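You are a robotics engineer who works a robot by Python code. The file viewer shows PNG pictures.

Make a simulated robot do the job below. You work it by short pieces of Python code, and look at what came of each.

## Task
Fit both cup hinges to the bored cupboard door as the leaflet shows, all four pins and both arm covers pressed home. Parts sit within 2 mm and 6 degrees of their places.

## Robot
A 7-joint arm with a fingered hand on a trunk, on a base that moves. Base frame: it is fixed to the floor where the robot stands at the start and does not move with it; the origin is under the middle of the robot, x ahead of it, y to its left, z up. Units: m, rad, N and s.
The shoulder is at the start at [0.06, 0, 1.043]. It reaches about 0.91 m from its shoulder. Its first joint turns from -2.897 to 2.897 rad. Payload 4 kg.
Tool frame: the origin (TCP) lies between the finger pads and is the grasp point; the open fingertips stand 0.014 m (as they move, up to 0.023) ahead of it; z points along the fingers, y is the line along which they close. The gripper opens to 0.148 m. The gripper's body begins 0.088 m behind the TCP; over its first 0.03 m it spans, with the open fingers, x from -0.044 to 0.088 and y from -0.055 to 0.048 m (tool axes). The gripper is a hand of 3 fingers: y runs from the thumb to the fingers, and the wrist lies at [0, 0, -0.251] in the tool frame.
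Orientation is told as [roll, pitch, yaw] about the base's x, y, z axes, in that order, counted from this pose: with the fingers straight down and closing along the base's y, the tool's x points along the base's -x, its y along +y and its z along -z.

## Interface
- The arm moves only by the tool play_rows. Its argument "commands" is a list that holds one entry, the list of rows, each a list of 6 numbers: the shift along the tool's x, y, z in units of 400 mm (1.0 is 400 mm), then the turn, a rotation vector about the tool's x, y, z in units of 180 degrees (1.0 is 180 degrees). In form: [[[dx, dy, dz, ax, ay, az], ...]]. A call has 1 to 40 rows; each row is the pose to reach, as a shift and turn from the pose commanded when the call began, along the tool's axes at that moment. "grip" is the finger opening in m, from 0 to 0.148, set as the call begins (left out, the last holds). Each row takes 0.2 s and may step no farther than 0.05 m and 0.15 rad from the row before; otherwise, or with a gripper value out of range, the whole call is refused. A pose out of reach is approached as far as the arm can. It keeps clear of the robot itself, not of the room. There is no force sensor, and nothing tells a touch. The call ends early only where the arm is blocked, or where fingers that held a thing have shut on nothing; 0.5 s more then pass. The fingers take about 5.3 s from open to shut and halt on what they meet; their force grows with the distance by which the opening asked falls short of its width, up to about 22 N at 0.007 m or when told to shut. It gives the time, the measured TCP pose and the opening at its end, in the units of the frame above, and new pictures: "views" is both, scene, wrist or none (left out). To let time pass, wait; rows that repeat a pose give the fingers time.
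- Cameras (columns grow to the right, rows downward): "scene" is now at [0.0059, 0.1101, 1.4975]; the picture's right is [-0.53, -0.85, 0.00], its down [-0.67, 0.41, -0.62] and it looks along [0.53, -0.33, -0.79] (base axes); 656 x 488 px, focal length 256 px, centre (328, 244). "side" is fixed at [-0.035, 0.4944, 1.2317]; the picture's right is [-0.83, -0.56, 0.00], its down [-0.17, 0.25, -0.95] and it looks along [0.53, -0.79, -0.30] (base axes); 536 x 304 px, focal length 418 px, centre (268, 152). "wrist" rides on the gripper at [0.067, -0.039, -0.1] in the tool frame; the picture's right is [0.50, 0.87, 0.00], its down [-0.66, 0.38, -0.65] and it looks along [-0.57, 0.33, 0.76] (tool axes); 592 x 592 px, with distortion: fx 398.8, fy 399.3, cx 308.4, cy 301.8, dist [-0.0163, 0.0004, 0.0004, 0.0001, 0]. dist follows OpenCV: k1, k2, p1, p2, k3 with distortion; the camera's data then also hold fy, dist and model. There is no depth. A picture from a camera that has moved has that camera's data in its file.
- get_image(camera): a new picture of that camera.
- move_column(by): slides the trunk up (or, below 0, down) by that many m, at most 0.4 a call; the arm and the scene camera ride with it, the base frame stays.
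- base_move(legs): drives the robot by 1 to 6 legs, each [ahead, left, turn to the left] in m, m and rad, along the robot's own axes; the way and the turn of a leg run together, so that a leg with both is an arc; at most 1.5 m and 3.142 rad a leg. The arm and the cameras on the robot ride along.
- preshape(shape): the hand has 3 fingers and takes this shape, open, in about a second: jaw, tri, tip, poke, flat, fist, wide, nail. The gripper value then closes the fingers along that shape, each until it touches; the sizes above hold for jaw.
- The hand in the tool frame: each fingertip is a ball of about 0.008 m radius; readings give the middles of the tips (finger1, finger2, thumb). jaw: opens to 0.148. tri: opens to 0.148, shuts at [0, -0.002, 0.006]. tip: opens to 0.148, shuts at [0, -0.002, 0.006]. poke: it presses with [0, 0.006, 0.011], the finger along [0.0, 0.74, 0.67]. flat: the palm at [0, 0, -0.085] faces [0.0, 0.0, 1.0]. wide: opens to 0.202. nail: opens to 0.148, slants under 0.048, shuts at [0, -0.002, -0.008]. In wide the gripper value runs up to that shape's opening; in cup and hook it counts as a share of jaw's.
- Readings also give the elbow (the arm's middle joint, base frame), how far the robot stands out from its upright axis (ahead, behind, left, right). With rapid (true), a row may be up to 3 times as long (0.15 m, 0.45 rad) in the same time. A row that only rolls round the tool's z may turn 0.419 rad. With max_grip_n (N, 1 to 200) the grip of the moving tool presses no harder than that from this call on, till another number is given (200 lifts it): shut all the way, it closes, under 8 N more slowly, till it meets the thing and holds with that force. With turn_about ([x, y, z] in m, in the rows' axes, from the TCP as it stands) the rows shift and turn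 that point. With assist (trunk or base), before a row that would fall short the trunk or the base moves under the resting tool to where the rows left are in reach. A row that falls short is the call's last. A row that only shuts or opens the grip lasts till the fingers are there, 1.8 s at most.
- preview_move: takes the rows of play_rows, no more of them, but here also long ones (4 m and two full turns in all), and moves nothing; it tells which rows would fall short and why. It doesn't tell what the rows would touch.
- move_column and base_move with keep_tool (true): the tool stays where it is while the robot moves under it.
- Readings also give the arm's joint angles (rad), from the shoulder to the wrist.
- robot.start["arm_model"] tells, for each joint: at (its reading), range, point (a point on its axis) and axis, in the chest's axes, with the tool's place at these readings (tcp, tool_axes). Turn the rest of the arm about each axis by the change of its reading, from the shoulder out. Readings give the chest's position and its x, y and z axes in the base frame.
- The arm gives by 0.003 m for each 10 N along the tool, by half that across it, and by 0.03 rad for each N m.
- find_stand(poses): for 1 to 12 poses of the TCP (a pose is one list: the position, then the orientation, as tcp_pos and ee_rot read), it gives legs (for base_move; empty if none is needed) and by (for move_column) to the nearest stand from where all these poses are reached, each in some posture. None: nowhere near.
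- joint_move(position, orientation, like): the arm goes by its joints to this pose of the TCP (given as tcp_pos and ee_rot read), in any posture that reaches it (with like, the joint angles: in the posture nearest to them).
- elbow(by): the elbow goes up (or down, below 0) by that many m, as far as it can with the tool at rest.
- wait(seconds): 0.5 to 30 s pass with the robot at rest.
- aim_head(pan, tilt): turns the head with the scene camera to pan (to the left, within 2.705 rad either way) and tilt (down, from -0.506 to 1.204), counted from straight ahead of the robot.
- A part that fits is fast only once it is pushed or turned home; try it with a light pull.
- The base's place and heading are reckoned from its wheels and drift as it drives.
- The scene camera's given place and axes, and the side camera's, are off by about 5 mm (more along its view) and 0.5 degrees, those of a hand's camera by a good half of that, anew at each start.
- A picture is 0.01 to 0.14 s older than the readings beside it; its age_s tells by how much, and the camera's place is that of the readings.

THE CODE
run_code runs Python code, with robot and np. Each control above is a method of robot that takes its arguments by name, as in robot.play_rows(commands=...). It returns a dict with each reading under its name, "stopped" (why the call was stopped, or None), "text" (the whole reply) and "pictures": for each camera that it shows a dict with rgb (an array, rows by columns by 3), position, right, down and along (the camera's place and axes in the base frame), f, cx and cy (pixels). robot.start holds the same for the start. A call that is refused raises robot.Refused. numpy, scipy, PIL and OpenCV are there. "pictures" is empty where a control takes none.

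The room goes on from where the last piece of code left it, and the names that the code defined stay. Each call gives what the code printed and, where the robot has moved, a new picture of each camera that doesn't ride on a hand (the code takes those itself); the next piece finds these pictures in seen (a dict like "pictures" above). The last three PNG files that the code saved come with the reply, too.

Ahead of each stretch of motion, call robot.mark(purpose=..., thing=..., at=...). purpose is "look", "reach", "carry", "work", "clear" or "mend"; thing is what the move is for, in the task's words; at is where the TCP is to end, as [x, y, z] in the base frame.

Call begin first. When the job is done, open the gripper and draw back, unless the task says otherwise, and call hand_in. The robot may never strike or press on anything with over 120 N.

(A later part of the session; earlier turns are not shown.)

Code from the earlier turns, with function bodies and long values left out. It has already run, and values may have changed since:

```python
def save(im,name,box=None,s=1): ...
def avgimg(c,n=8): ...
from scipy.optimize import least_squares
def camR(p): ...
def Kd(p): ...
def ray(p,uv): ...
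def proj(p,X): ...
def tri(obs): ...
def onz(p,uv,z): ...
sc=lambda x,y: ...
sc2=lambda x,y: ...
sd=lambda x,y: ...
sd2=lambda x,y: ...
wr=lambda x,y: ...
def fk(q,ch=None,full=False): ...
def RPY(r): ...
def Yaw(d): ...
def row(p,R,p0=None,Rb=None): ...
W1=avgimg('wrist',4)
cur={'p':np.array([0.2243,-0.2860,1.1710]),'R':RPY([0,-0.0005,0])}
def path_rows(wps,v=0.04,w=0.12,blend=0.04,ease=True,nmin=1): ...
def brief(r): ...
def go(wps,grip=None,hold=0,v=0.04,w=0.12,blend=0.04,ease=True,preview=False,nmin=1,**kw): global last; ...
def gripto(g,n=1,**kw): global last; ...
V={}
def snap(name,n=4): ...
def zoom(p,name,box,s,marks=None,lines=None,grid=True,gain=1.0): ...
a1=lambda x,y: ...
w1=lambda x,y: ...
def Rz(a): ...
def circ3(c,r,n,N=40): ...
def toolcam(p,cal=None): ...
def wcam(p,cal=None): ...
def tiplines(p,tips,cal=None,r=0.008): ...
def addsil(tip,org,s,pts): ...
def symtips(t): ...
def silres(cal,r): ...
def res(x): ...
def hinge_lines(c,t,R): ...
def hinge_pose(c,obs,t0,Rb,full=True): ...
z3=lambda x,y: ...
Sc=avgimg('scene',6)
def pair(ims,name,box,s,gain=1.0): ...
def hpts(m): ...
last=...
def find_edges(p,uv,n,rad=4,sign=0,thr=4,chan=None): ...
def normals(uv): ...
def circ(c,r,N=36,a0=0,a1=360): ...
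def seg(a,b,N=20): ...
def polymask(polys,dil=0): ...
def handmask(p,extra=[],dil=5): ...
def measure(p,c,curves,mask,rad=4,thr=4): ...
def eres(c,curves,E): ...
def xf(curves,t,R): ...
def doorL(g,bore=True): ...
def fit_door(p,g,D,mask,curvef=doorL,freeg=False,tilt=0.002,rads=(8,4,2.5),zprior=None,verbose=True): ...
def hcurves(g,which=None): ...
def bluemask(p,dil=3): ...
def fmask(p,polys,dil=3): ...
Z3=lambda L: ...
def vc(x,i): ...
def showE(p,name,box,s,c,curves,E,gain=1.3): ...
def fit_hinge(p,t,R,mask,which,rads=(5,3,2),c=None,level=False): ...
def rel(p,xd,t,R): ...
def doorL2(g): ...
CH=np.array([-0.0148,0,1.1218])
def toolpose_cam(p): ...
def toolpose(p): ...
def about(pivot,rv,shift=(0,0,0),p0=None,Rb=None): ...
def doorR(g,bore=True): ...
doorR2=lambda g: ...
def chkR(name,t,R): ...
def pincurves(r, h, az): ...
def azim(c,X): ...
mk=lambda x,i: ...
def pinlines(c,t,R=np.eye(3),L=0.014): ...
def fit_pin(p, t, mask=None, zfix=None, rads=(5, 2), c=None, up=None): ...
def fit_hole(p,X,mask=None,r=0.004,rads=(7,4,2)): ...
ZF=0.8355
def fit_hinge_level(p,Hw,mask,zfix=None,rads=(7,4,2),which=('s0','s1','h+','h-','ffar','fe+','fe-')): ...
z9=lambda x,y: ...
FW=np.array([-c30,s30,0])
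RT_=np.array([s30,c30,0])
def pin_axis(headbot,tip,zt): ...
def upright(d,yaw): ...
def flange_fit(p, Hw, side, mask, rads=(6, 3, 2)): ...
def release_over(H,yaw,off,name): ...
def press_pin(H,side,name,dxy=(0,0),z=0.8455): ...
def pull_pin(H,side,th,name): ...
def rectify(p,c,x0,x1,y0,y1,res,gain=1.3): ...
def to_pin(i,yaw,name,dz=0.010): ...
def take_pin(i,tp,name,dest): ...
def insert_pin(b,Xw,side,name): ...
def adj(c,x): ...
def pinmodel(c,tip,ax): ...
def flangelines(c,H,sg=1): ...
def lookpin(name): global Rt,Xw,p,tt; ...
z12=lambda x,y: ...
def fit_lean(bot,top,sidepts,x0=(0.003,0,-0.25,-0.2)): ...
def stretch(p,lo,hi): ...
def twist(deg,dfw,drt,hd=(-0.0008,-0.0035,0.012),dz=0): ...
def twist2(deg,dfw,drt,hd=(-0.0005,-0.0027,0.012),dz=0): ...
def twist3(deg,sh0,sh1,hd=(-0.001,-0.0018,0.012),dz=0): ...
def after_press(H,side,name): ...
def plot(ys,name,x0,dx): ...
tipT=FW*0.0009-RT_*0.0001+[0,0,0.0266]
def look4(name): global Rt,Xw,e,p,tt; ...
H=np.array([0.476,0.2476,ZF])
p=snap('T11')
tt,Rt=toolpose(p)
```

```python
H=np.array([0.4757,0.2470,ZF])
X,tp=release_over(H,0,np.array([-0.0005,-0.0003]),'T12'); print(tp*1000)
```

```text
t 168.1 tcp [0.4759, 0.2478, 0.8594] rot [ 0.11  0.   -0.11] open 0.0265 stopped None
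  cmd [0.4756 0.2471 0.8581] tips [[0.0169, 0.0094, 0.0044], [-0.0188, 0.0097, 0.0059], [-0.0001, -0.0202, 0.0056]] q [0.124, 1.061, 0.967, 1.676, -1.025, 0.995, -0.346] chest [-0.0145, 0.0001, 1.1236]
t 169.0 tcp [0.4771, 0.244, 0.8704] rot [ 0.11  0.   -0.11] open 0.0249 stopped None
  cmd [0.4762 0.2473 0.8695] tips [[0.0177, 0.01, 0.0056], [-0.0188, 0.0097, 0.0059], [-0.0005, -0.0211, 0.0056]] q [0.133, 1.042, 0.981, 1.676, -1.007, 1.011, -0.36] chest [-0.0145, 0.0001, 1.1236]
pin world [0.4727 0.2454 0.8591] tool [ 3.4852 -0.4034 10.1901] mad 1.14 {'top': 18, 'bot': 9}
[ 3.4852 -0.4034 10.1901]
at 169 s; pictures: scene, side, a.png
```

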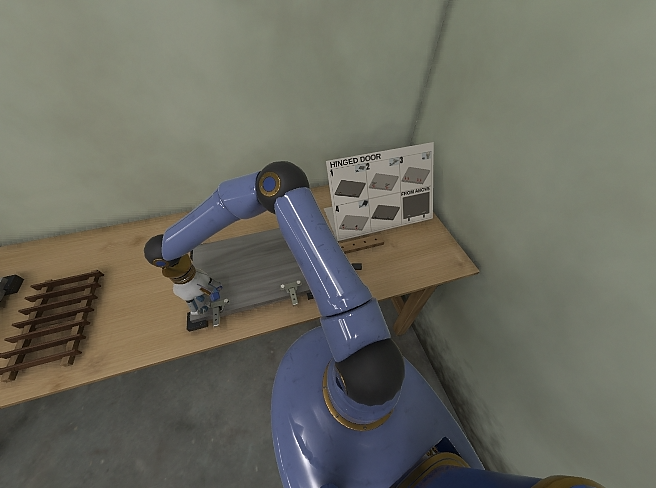

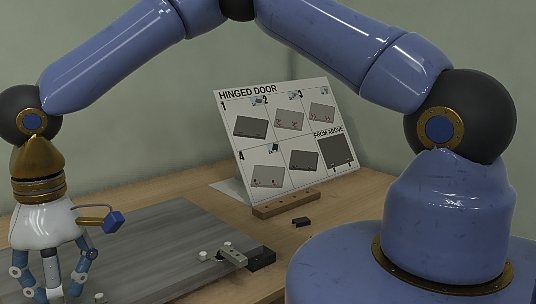

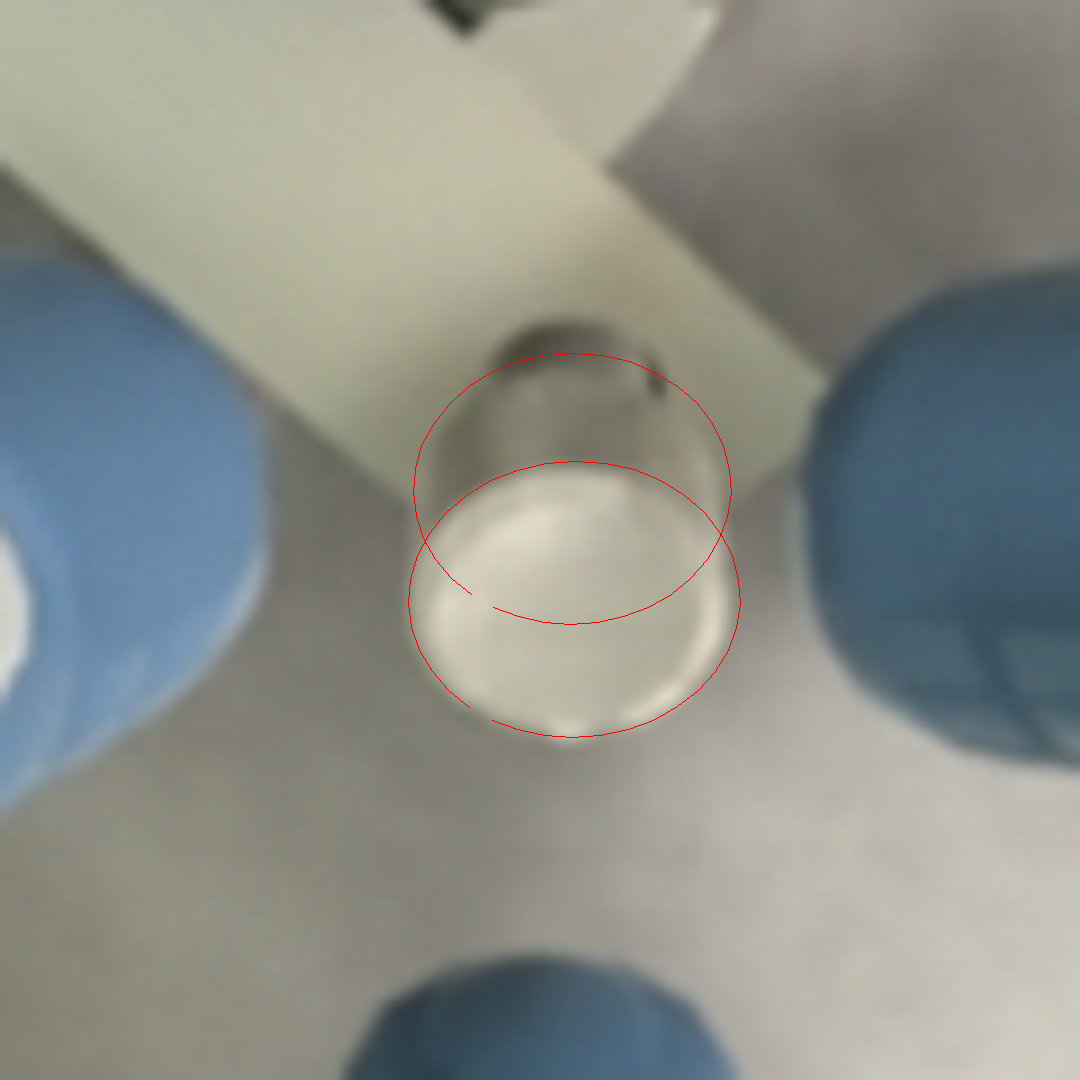

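```python
robot.mark(purpose="work",thing="press the pin home",at=list(map(float,H+[0,0,0.022])))
gripto(0.0,1,max_grip_n=200)
q=cur['p'][:2]+[0.0003,0.0012]
go([(np.r_[q,0.866],cur['R']),(np.r_[q,0.8452],cur['R'])],v=0.005,ease=False,blend=0)
p=snap('T13'); tt,Rt=toolpose(p); print('pressed: tcp over flange mm',(tt[2]-ZF)*1000,'short',(tt-cur['p'])*1000)
zoom(p,'a.png',(250,190,370,310),9,gain=1.5)
go([(np.r_[cur['p'][:2],0.862],cur['R'])],v=0.008,ease=False)
if last['stopped']:
    p=snap('tmp'); cur['p'],cur['R']=toolpose(p)
gripto(0.022,1)
th=after_press(H,'L','T13'); print(th*1000)
```

```text
t 170.3 tcp [0.477, 0.2443, 0.8705] rot [ 0.11  0.   -0.11] open 0.0 stopped None
  cmd [0.4762 0.2473 0.8695] tips [[0.0064, 0.0041, 0.0067], [-0.0068, 0.0036, 0.0066], [0.0002, -0.0067, 0.0068]] q [0.133, 1.042, 0.981, 1.674, -1.007, 1.011, -0.36] chest [-0.0145, 0.0001, 1.1236]
t 171.8 tcp [0.4749, 0.247, 0.8596] rot [ 0.11 -0.29 -0.11] open 0.0 stopped None
  cmd [0.4765 0.2485 0.8452] tips [[0.005, 0.0024, 0.0065], [-0.0059, 0.0046, 0.0058], [-0.0003, -0.0062, 0.0061]] q [0.113, 1.059, 0.956, 1.669, -1.023, 0.988, -0.347] chest [-0.0165, -0.0001, 1.1244]
pressed: tcp over flange mm 22.085470424057064 short [-0.4161  0.0573 12.3855]
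t 172.9 tcp [0.4765, 0.248, 0.8604] rot [ 0.    0.23 -0.29] open 0.0 stopped None
  cmd [0.4765 0.2485 0.862 ] tips [[0.005, 0.0024, 0.0065], [-0.0062, 0.0017, 0.0064], [-0.0003, -0.0062, 0.0061]] q [0.122, 1.066, 0.972, 1.669, -1.028, 1.005, -0.346] chest [-0.0155, -0.0002, 1.1235]
t 174.0 tcp [0.4766, 0.2492, 0.862] rot [ 0.11  0.11 -0.17] open 0.0212 stopped None
  cmd [0.4765 0.2485 0.862 ] tips [[0.0151, 0.0095, 0.0059], [-0.0166, 0.0084, 0.0062], [-0.0004, -0.019, 0.0053]] q [0.124, 1.063, 0.976, 1.669, -1.026, 1.005, -0.346] chest [-0.0158, -0.0002, 1.1238]
pin world [0.4762 0.2477 0.8432] tool [-0.184  -1.4418 17.2676] mad 0.63 {'top': 18, 'bot': 14}
hole [0.4757 0.2475] {'e': 2, 'f': 21, 'n': 8, 'h': 0} tool [ 0.3004 -1.6202 24.9305]
head top over flange mm 8.43079888169951
[ 0.3004 -1.6202 24.9305]
at 174 s; pictures: scene, side, a.png, b.png
```

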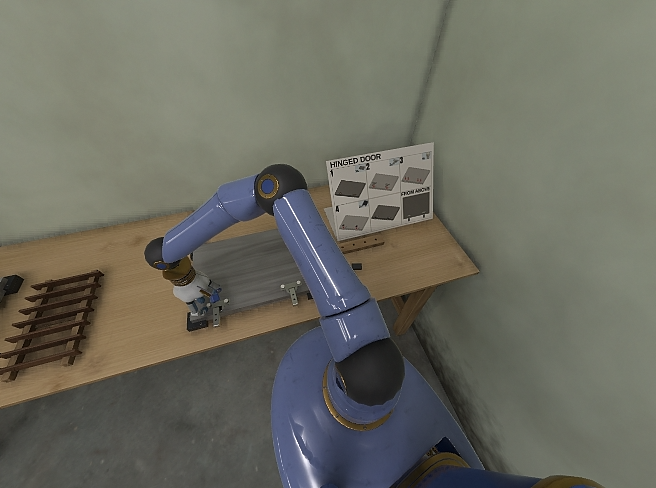

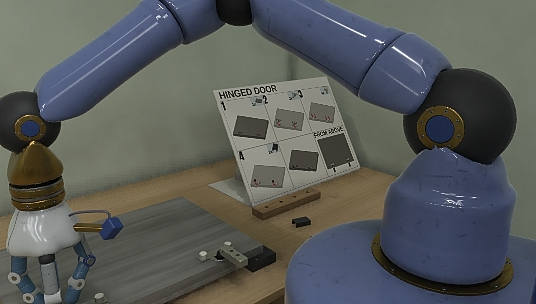

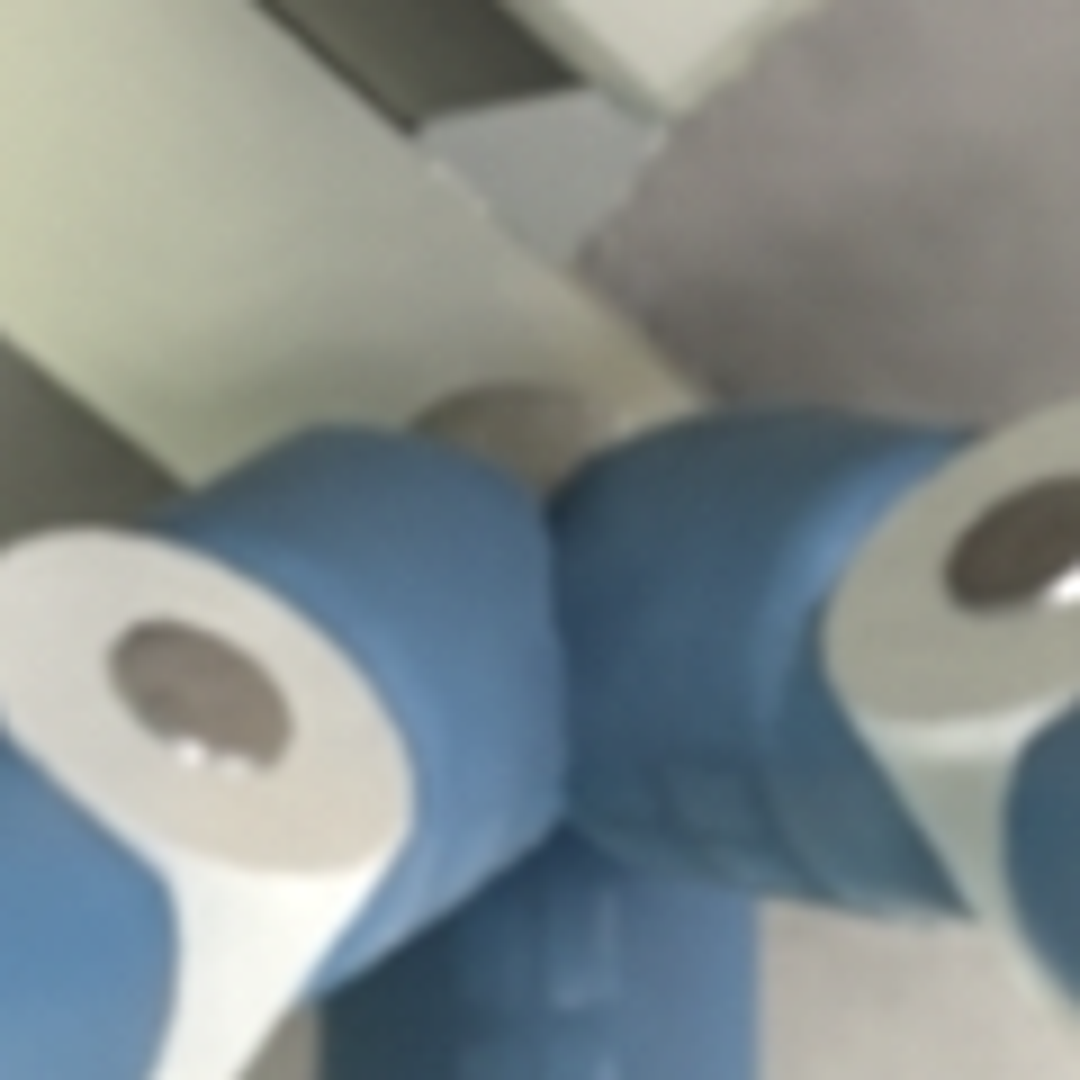

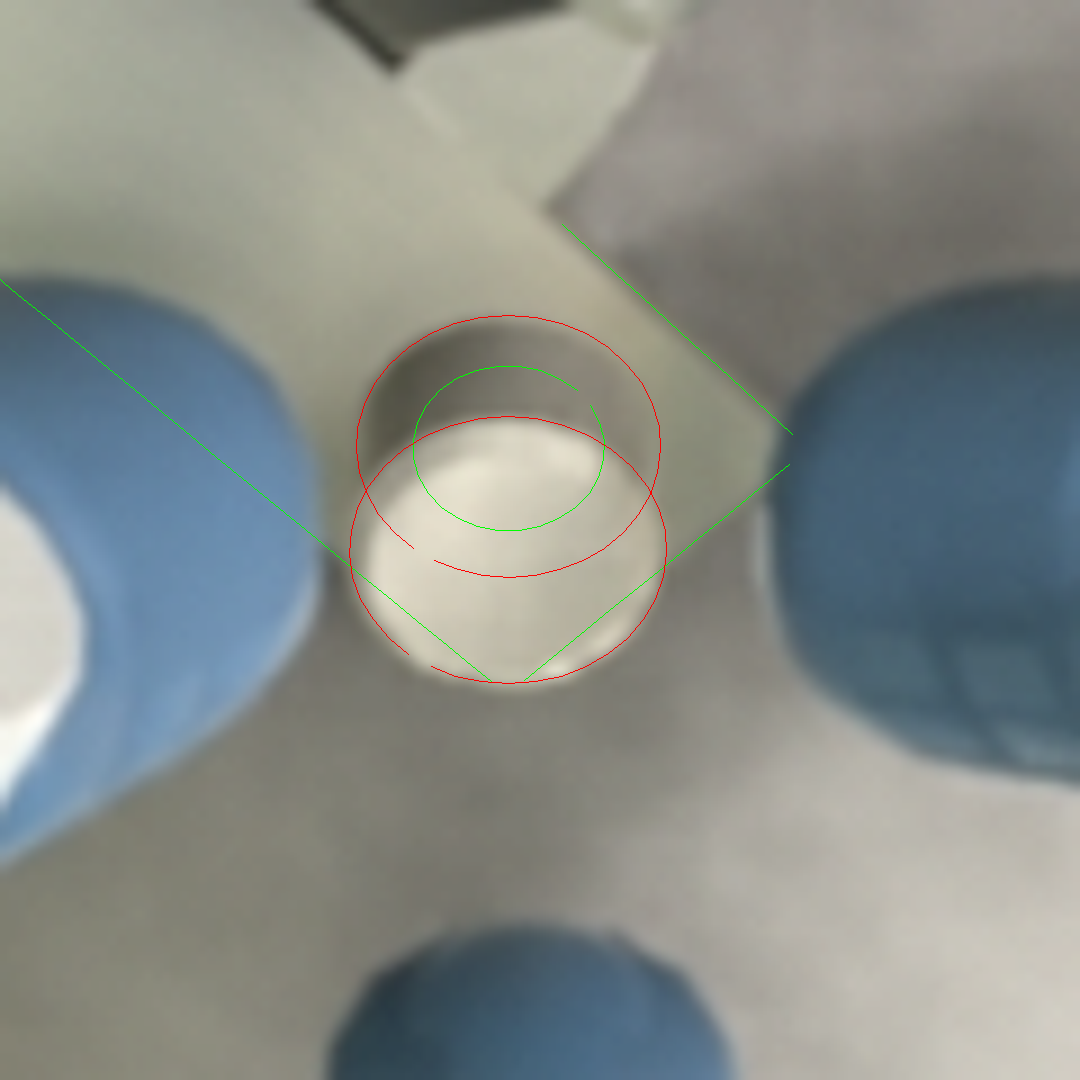

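```python
pull_pin(H,'L',th+[0,0,0.0008],'T14')
```

```text
t 174.9 tcp [0.4745, 0.2452, 0.8522] rot [ 0.11  0.11 -0.17] open 0.0215 stopped None
  cmd [0.4763 0.2471 0.8511] tips [[0.0151, 0.0095, 0.0059], [-0.0166, 0.0084, 0.0062], [-0.0004, -0.019, 0.0053]] q [0.12, 1.075, 0.96, 1.674, -1.04, 0.986, -0.34] chest [-0.0158, -0.0002, 1.1238]
t 176.1 tcp [0.4742, 0.2452, 0.8523] rot [ 0.11  0.11 -0.17] open 0.0071 stopped None
  cmd [0.4763 0.2471 0.8511] tips [[0.011, 0.006, 0.0063], [-0.0104, 0.0057, 0.0064], [0.0002, -0.0119, 0.0066]] q [0.122, 1.075, 0.96, 1.674, -1.04, 0.986, -0.34] chest [-0.0159, -0.0003, 1.1237]
t 177.2 tcp [0.4756, 0.247, 0.8574] rot [ 0.11  0.11 -0.17] open 0.0071 stopped None
  cmd [0.4763 0.2471 0.8556] tips [[0.0078, 0.0043, 0.0061], [-0.0081, 0.0057, 0.0036], [-0.0002, -0.0094, 0.0049]] q [0.124, 1.068, 0.965, 1.676, -1.031, 0.991, -0.344] chest [-0.016, -0.0002, 1.1238]
rose mm [-0.5227  0.444   3.9918]
at 177 s; pictures: scene, side, a.png
```

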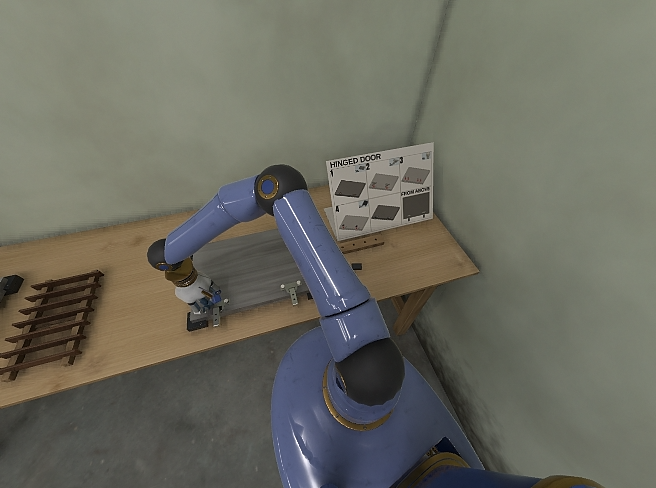

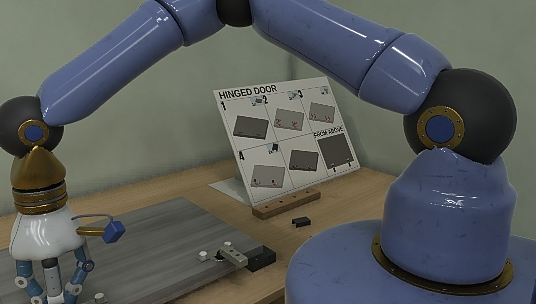

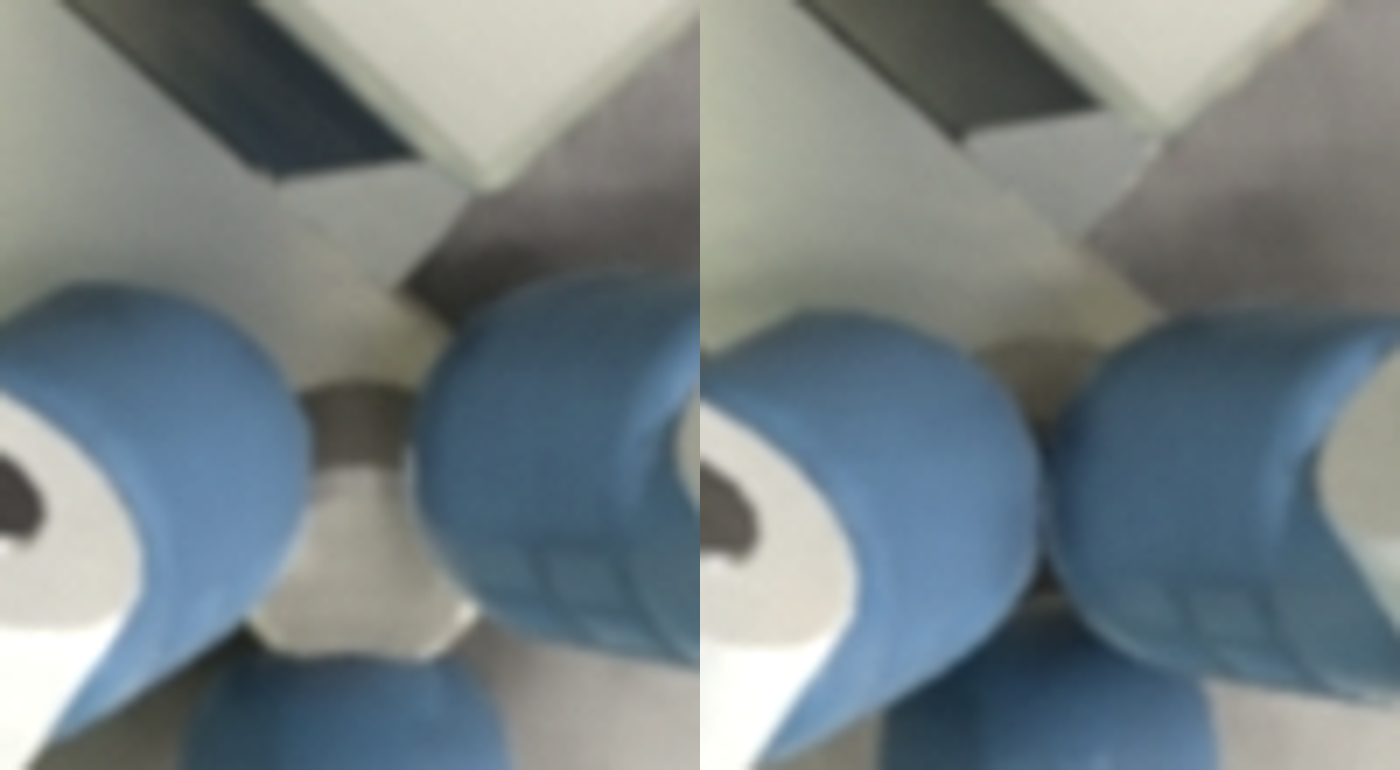

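```python
ps=avgimg('scene',10); pd=avgimg('side',10)
zoom(ps,'a.png',(332,252,378,302),20,gain=1.5)
zoom(pd,'b.png',(280,205,330,255),20,gain=1.5)
C1=np.array([0.368,-0.240,0.810]);C2=np.array([0.304,-0.173,0.810])
for k,q in V.items():
    try:
        c=wcam(q); uv=proj(c,[C1,C2]); dd=(np.array([C1,C2])-c['position'])@c['along']
        ok=[(0<u<592 and 0<v<592 and d>0) for (u,v),d in zip(uv,dd)]
        if any(ok): print(k,uv.round(0).tolist(),dd.round(3))
    except Exception as ex_: print(k,ex_)
```

```text
B1 [[250.0, 457.0], [324.0, 493.0]] [0.335 0.379]
B2 [[244.0, 504.0], [325.0, 536.0]] [0.307 0.351]
B3 [[248.0, 464.0], [323.0, 499.0]] [0.331 0.374]
Q1 [[561.0, 215.0], [764.0, 256.0]] [0.146 0.158]
Q1b [[571.0, 216.0], [775.0, 258.0]] [0.144 0.156]
Q1c [[540.0, 184.0], [725.0, 223.0]] [0.164 0.176]
S1 [[561.0, 304.0], [736.0, 333.0]] [0.171 0.183]
S1b [[558.0, 306.0], [732.0, 335.0]] [0.173 0.184]
S1c [[529.0, 262.0], [685.0, 291.0]] [0.198 0.21 ]
at 177 s; pictures: a.png, b.png
```

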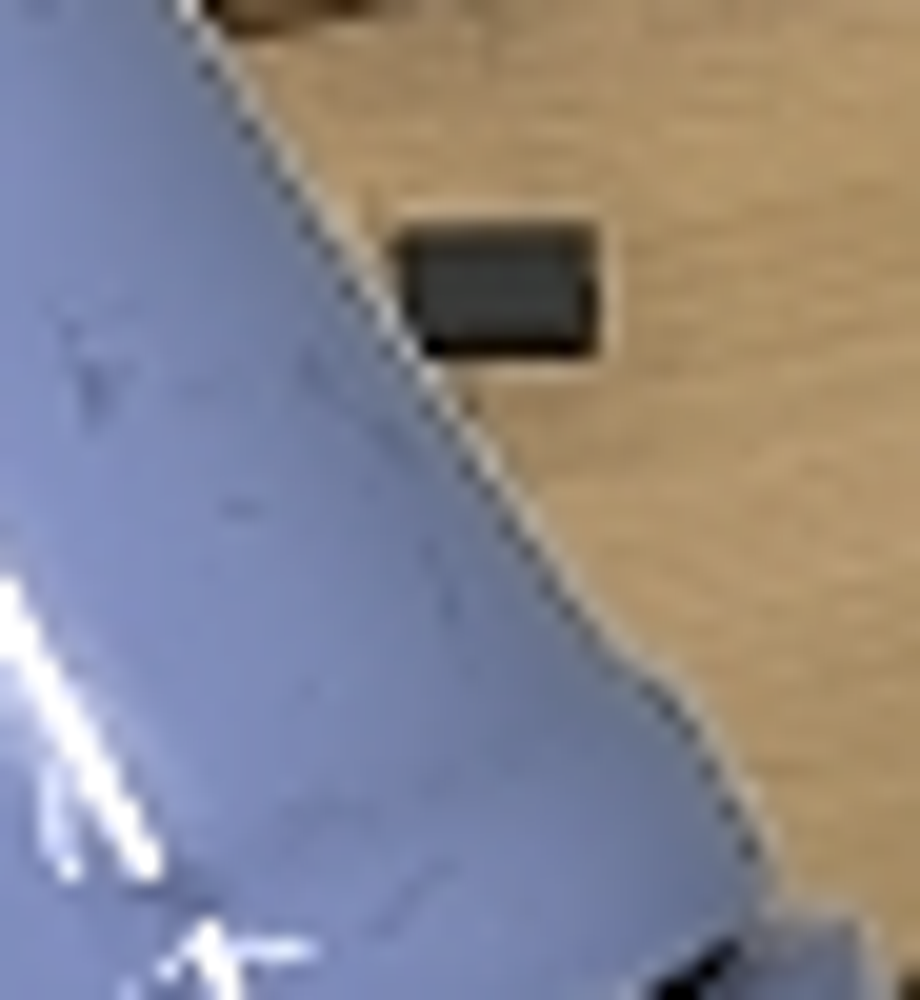

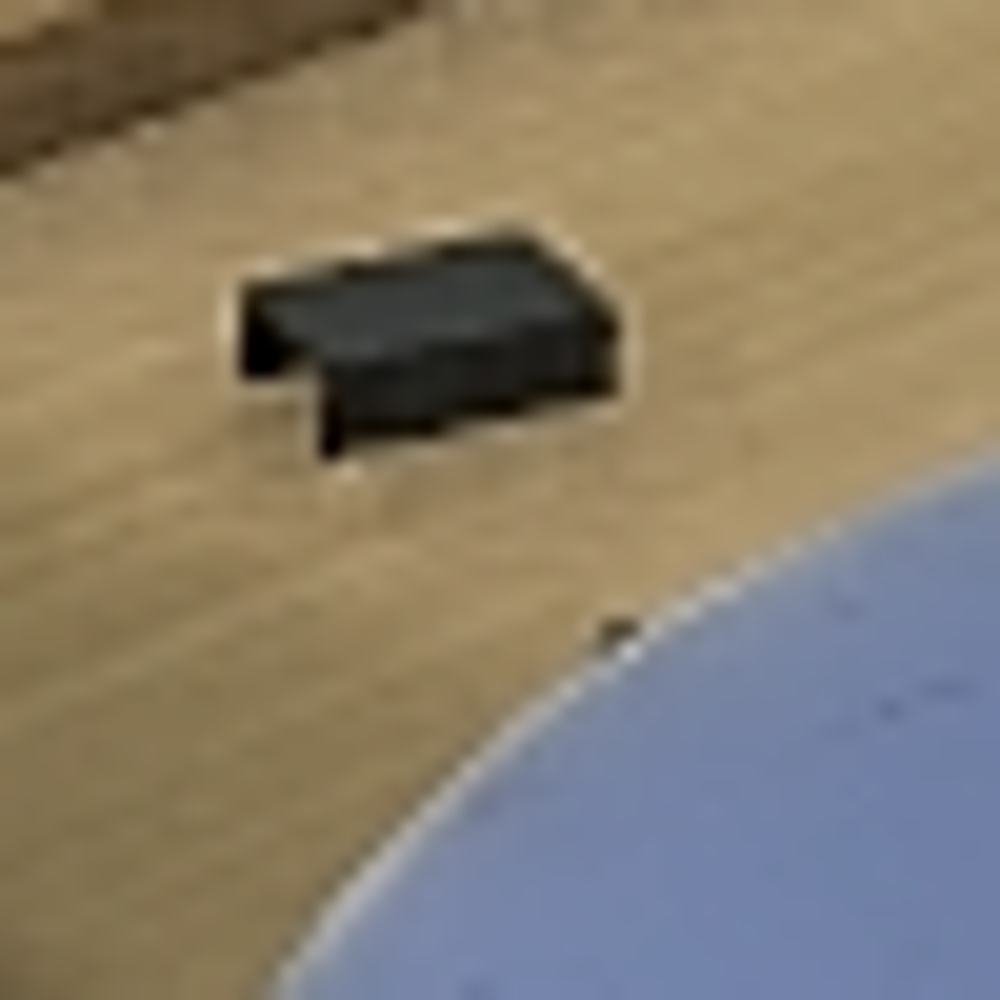

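```python
zoom(V['Q1c'],'a.png',(472,110,592,260),7,gain=1.8)
zoom(V['S1c'],'b.png',(472,190,592,340),7,gain=1.8)
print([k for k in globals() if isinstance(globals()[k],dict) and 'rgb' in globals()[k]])
zoom(V['B1'],'c.png',(210,420,370,540),6,gain=1.8)
```

```text
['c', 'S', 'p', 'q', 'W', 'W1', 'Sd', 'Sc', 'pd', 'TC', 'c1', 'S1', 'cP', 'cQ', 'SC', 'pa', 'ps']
at 177 s; pictures: a.png, b.png, c.png
```

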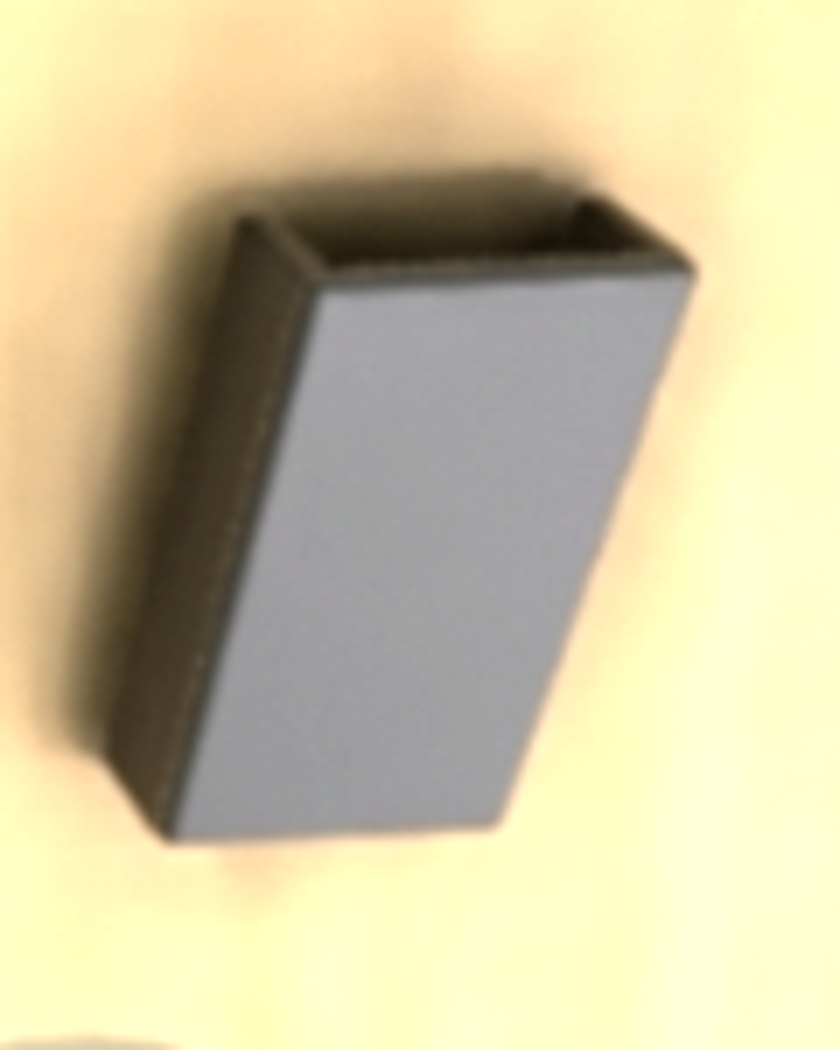

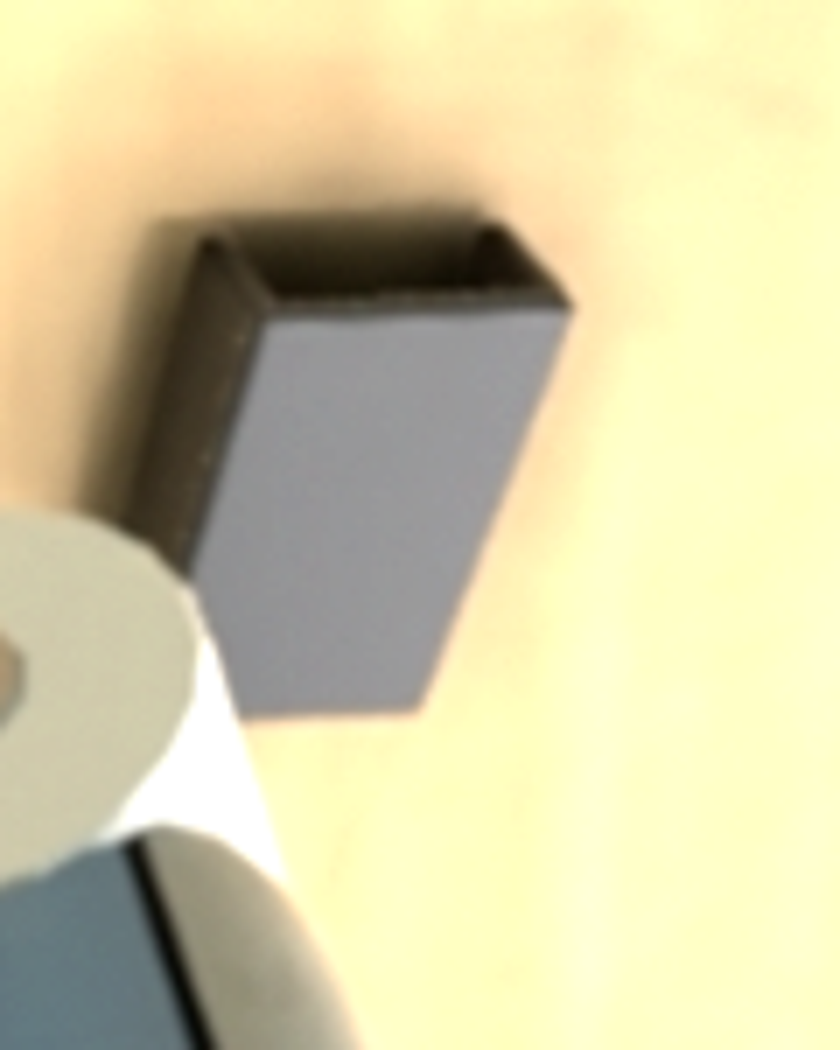

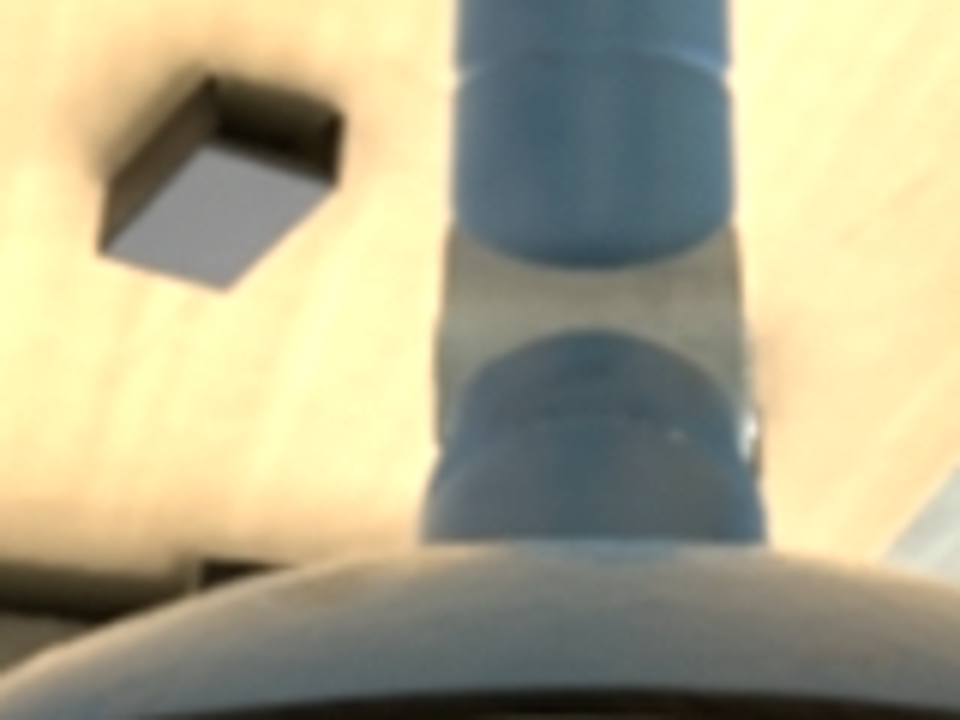

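```python
obs=[('Q1c',(472,110),7,[((-1,-1,0),(315,288)),((-1,1,0),(699,270)),((1,1,0),(502,830)),((1,-1,0),(165,846)),((-1,-1,-1),(240,215)),((-1,1,-1),(600,195)),((1,-1,-1),(103,755))]),
('S1c',(472,190),7,[((-1,-1,0),(262,318)),((-1,1,0),(577,306)),((1,1,0),(422,715)),((-1,-1,-1),(200,238)),((-1,1,-1),(500,222))]),
('B1',(210,420),6,[((1,-1,0),(215,137)),((1,1,0),(340,187)),((-1,1,0),(226,294)),((-1,-1,0),(98,253)),((1,-1,-1),(210,75)),((1,1,-1),(345,115)),((-1,-1,-1),(105,185))])]
def f(x):
    r=[]
    for j,(k,o,s,pts) in enumerate(obs):
        c=wcam(V[k]); off=x[7+2*j:9+2*j]
        for sg,uv in pts:
            X=x[:3]+Rz(x[3])@(np.array(sg)*[x[4]/2,x[5]/2,x[6]]); r+=list(proj(c,X)[0]+off-(np.array(o)+np.array(uv)/s))
        r+=list(off*0.3)
    return np.r_[r,(x[2]-x[6]-0.7985)*500]
s=least_squares(f,np.r_[C1,1.05,.034,.02,.012,np.zeros(6)],x_scale=np.r_[[1e-3]*3,.01,[1e-3]*3,[1]*6]); print(s.x[:3],np.degrees(s.x[3]),s.x[4:7]*1000,s.x[7:],np.abs(s.fun).max())
CV1=s.x[:4].copy()
for k in ['S','Sc','S1','W','W1']:
    q=globals()[k]; print(k,np.asarray(q['rgb']).shape,q['position'],proj(q,[CV1[:3],C2]).round(1).tolist())
q=robot.start['pictures']['scene']; uv=proj(q,C2)[0]; print(uv)
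zoom(Sc,'a.png',(332,252,378,302),20,gain=1.5)
zoom(W1,'b.png',(0,0,592,592),1.8,gain=1.3,marks=proj(W1,[CV1[:3],C2]))
```

```text
[ 0.3726 -0.2626  0.8332] 60.76790936221099 [25.5591 17.7402 11.7116] [ -5.8563  22.6396  -2.1829   0.5664  10.4121 -15.4139] 19.992316128792254
S (488, 656, 3) [0.0059 0.1101 1.4975] [[366.1, 247.9], [355.3, 279.7]]
Sc (488, 656, 3) [0.0906 0.1103 1.5767] [[378.5, 279.4], [368.7, 312.3]]
S1 (304, 536, 3) [-0.035   0.4944  1.2317] [[305.8, 205.3], [313.8, 239.9]]
W (592, 592, 3) [ 0.0739 -0.3237  1.1901] [[224.7, 289.3], [321.5, 267.2]]
W1 (592, 592, 3) [ 0.1568 -0.3241  1.2712] [[262.5, 199.1], [355.7, 179.0]]
[355.3142 279.6551]
at 177 s; pictures: a.png, b.png
```

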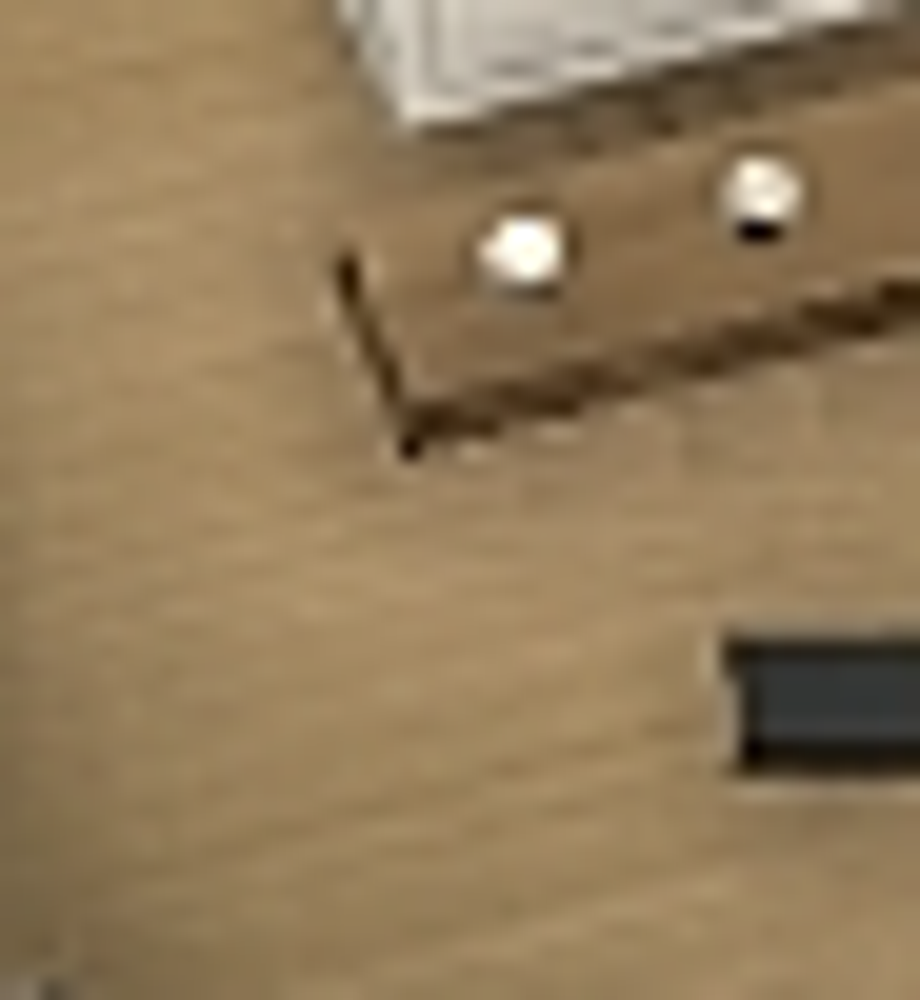

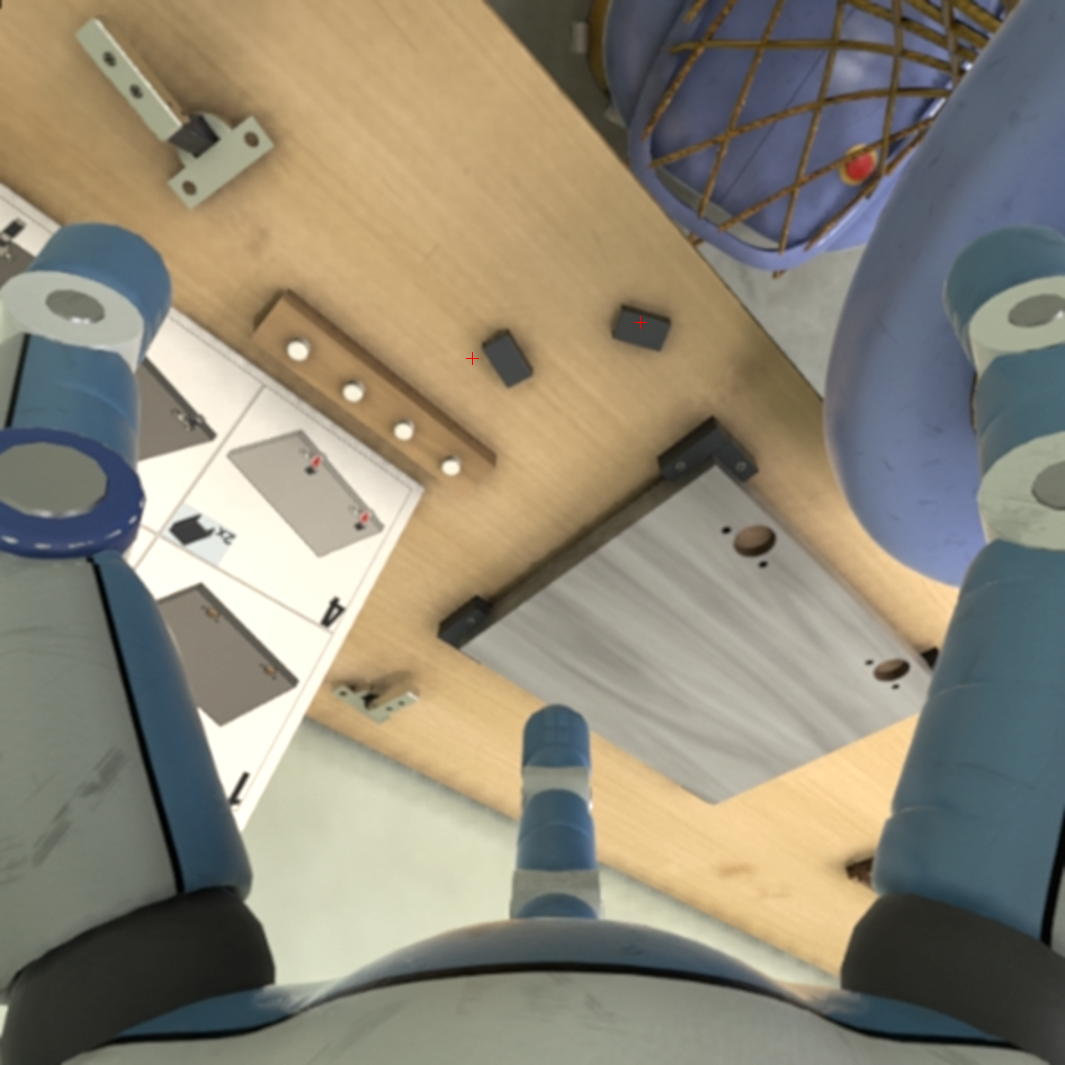

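```python
for k,o,s_,pts in obs:
    c=wcam(V[k]); print(k,c['position'])
    for sg,uv in pts: print('  ',sg,onz(c,np.array(o)+np.array(uv)/s_,0.8105+0.012*sg[2]))
zoom(W1,'a.png',(255,155,385,225),8,gain=1.3)
```

```text
Q1c [ 0.4067 -0.3521  0.9664]
   (-1, -1, 0) [ 0.3721 -0.2595  0.8105]
   (-1, 1, 0) [ 0.3541 -0.2482  0.8105]
   (1, 1, 0) [ 0.3725 -0.2178  0.8105]
   (1, -1, 0) [ 0.3907 -0.229   0.8105]
   (-1, -1, -1) [ 0.3718 -0.2593  0.7985]
   (-1, 1, -1) [ 0.3539 -0.2482  0.7985]
   (1, -1, -1) [ 0.3906 -0.2289  0.7985]
S1c [ 0.3931 -0.3958  0.9734]
   (-1, -1, 0) [ 0.3714 -0.2615  0.8105]
   (-1, 1, 0) [ 0.3535 -0.2503  0.8105]
   (1, 1, 0) [ 0.3719 -0.2199  0.8105]
   (-1, -1, -1) [ 0.3714 -0.2607  0.7985]
   (-1, 1, -1) [ 0.3535 -0.2498  0.7985]
B1 [ 0.3192 -0.5574  0.9804]
   (1, -1, 0) [ 0.3688 -0.264   0.8105]
   (1, 1, 0) [ 0.353  -0.251   0.8105]
   (-1, 1, 0) [ 0.3716 -0.2209  0.8105]
   (-1, -1, 0) [ 0.3887 -0.2329  0.8105]
   (1, -1, -1) [ 0.3713 -0.2595  0.7985]
   (1, 1, -1) [ 0.3533 -0.2491  0.7985]
   (-1, -1, -1) [ 0.3899 -0.23    0.7985]
at 177 s; pictures: a.png
```

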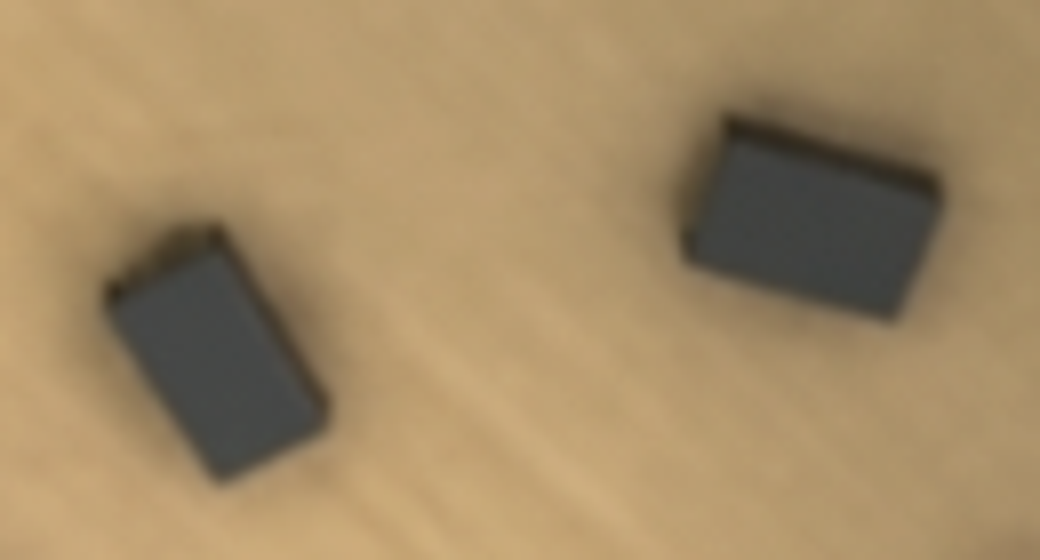

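```python
c=wcam(W1) if False else W1
P2=np.array([onz(c,np.array([255,155])+np.array(uv)/8,0.8105) for uv in [(730,135),(945,200),(895,323),(690,262)]])
P1=np.array([onz(c,np.array([255,155])+np.array(uv)/8,0.8105) for uv in [(110,310),(220,486),(328,425),(218,245)]])
for P in (P1,P2):
    a=P[1]-P[0]+P[2]-P[3]; print(P.mean(0),np.degrees(np.arctan2(a[1],a[0])),np.linalg.norm(a)/2)
CV1=np.array([0.372,-0.2395,0.8105]); CV2=P2.mean(0)+CV1-P1.mean(0); print(CV2)
R1=Yaw(58.7); G1=CV1-R1@np.array([0,-0.0065,0.0028])
robot.mark(purpose="reach",thing="first arm cover on the table",at=list(map(float,G1)))
go([(np.r_[cur['p'][:2],0.90],cur['R']),(G1+[0.005,0.03,0.085],R1),(G1+[0,0,0.022],R1)],v=0.04,w=0.12,blend=0.03,grip=0.043,max_grip_n=8)
p=snap('C1'); tt,Rt=toolpose(p); print('off',(tt-cur['p'])*1000)
CL,CW,CHt=0.0358,0.0212,0.012
def coverlines(c,X,R,ci=1):
    l,w,h=CL/2,CW/2,CHt; wi=w-0.002
    L=[[[l,w,0],[-l,w,0],[-l,-w,0],[l,-w,0],[l,w,0]]]
    for s in(1,-1): L+=[[[s*l,w,0],[s*l,w,-h],[s*l,wi,-h],[s*l,wi,-.003],[s*l,-wi,-.003],[s*l,-wi,-h],[s*l,-w,-h],[s*l,-w,0]],[[l,s*w,-h],[-l,s*w,-h]]]
    return [(proj(c,X+np.array(q)@R.T),ci) for q in L]
zoom(p,'a.png',(170,130,430,390),4,gain=1.6,lines=coverlines(wcam(p),CV1,Rz(np.radians(58.7))))
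```

```text
[ 0.3737 -0.2365  0.8105] 57.72237063642877 0.03430022644536771
[ 0.3082 -0.1684  0.8105] 102.85690187945413 0.03430241965681269
[ 0.3065 -0.1714  0.8105]
t 180.8 tcp [0.3651, -0.238, 0.8377] rot [ 0.06 -0.34 58.67] open 0.0442 stopped None
  cmd [ 0.3664 -0.2361  0.8353] tips [[0.0256, 0.0156, 0.0059], [-0.0267, 0.015, 0.0062], [0.0001, -0.0298, 0.0059]] q [1.499, 1.096, 1.107, 2.068, -1.304, 0.965, -2.227] chest [-0.015, -0.0003, 1.125]
off [-0.8409 -0.3945  2.7159]
at 181 s; pictures: scene, side, a.png
```

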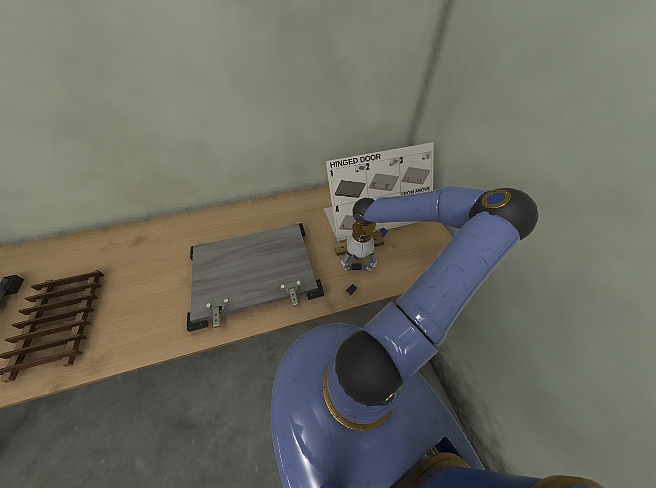

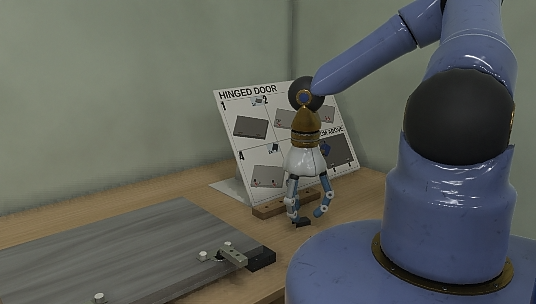

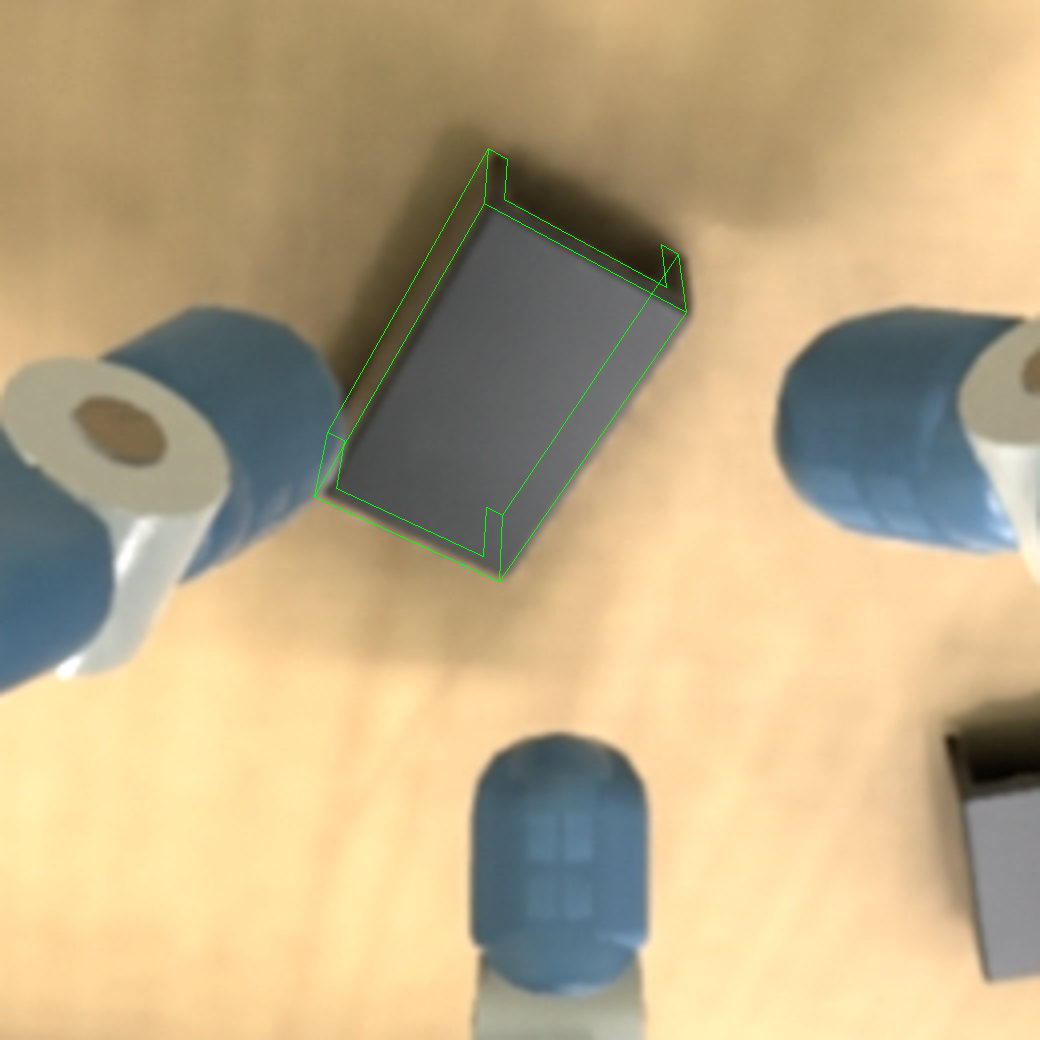

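```python
pa=avgimg('wrist',12); V['C1a']=pa
zoom(pa,'a.png',(280,158,352,220),15,gain=3.0)
zoom(pa,'b.png',(395,295,485,385),11,gain=2.2,lines=coverlines(wcam(p),CV2,Rz(np.radians(103.8))))
print(Rt.T@(CV1-tt)*1000, toolpose_cam(p)[0], fk(last['joint angles'],CH)[0], last['trunk travel left (down, up)'])
```

```text
[-0.6391 -7.0668 27.5057] [ 0.3663 -0.2364  0.8384] [ 0.3655 -0.2361  0.8348] [-0.559, 0.031]
at 181 s; pictures: a.png, b.png
```

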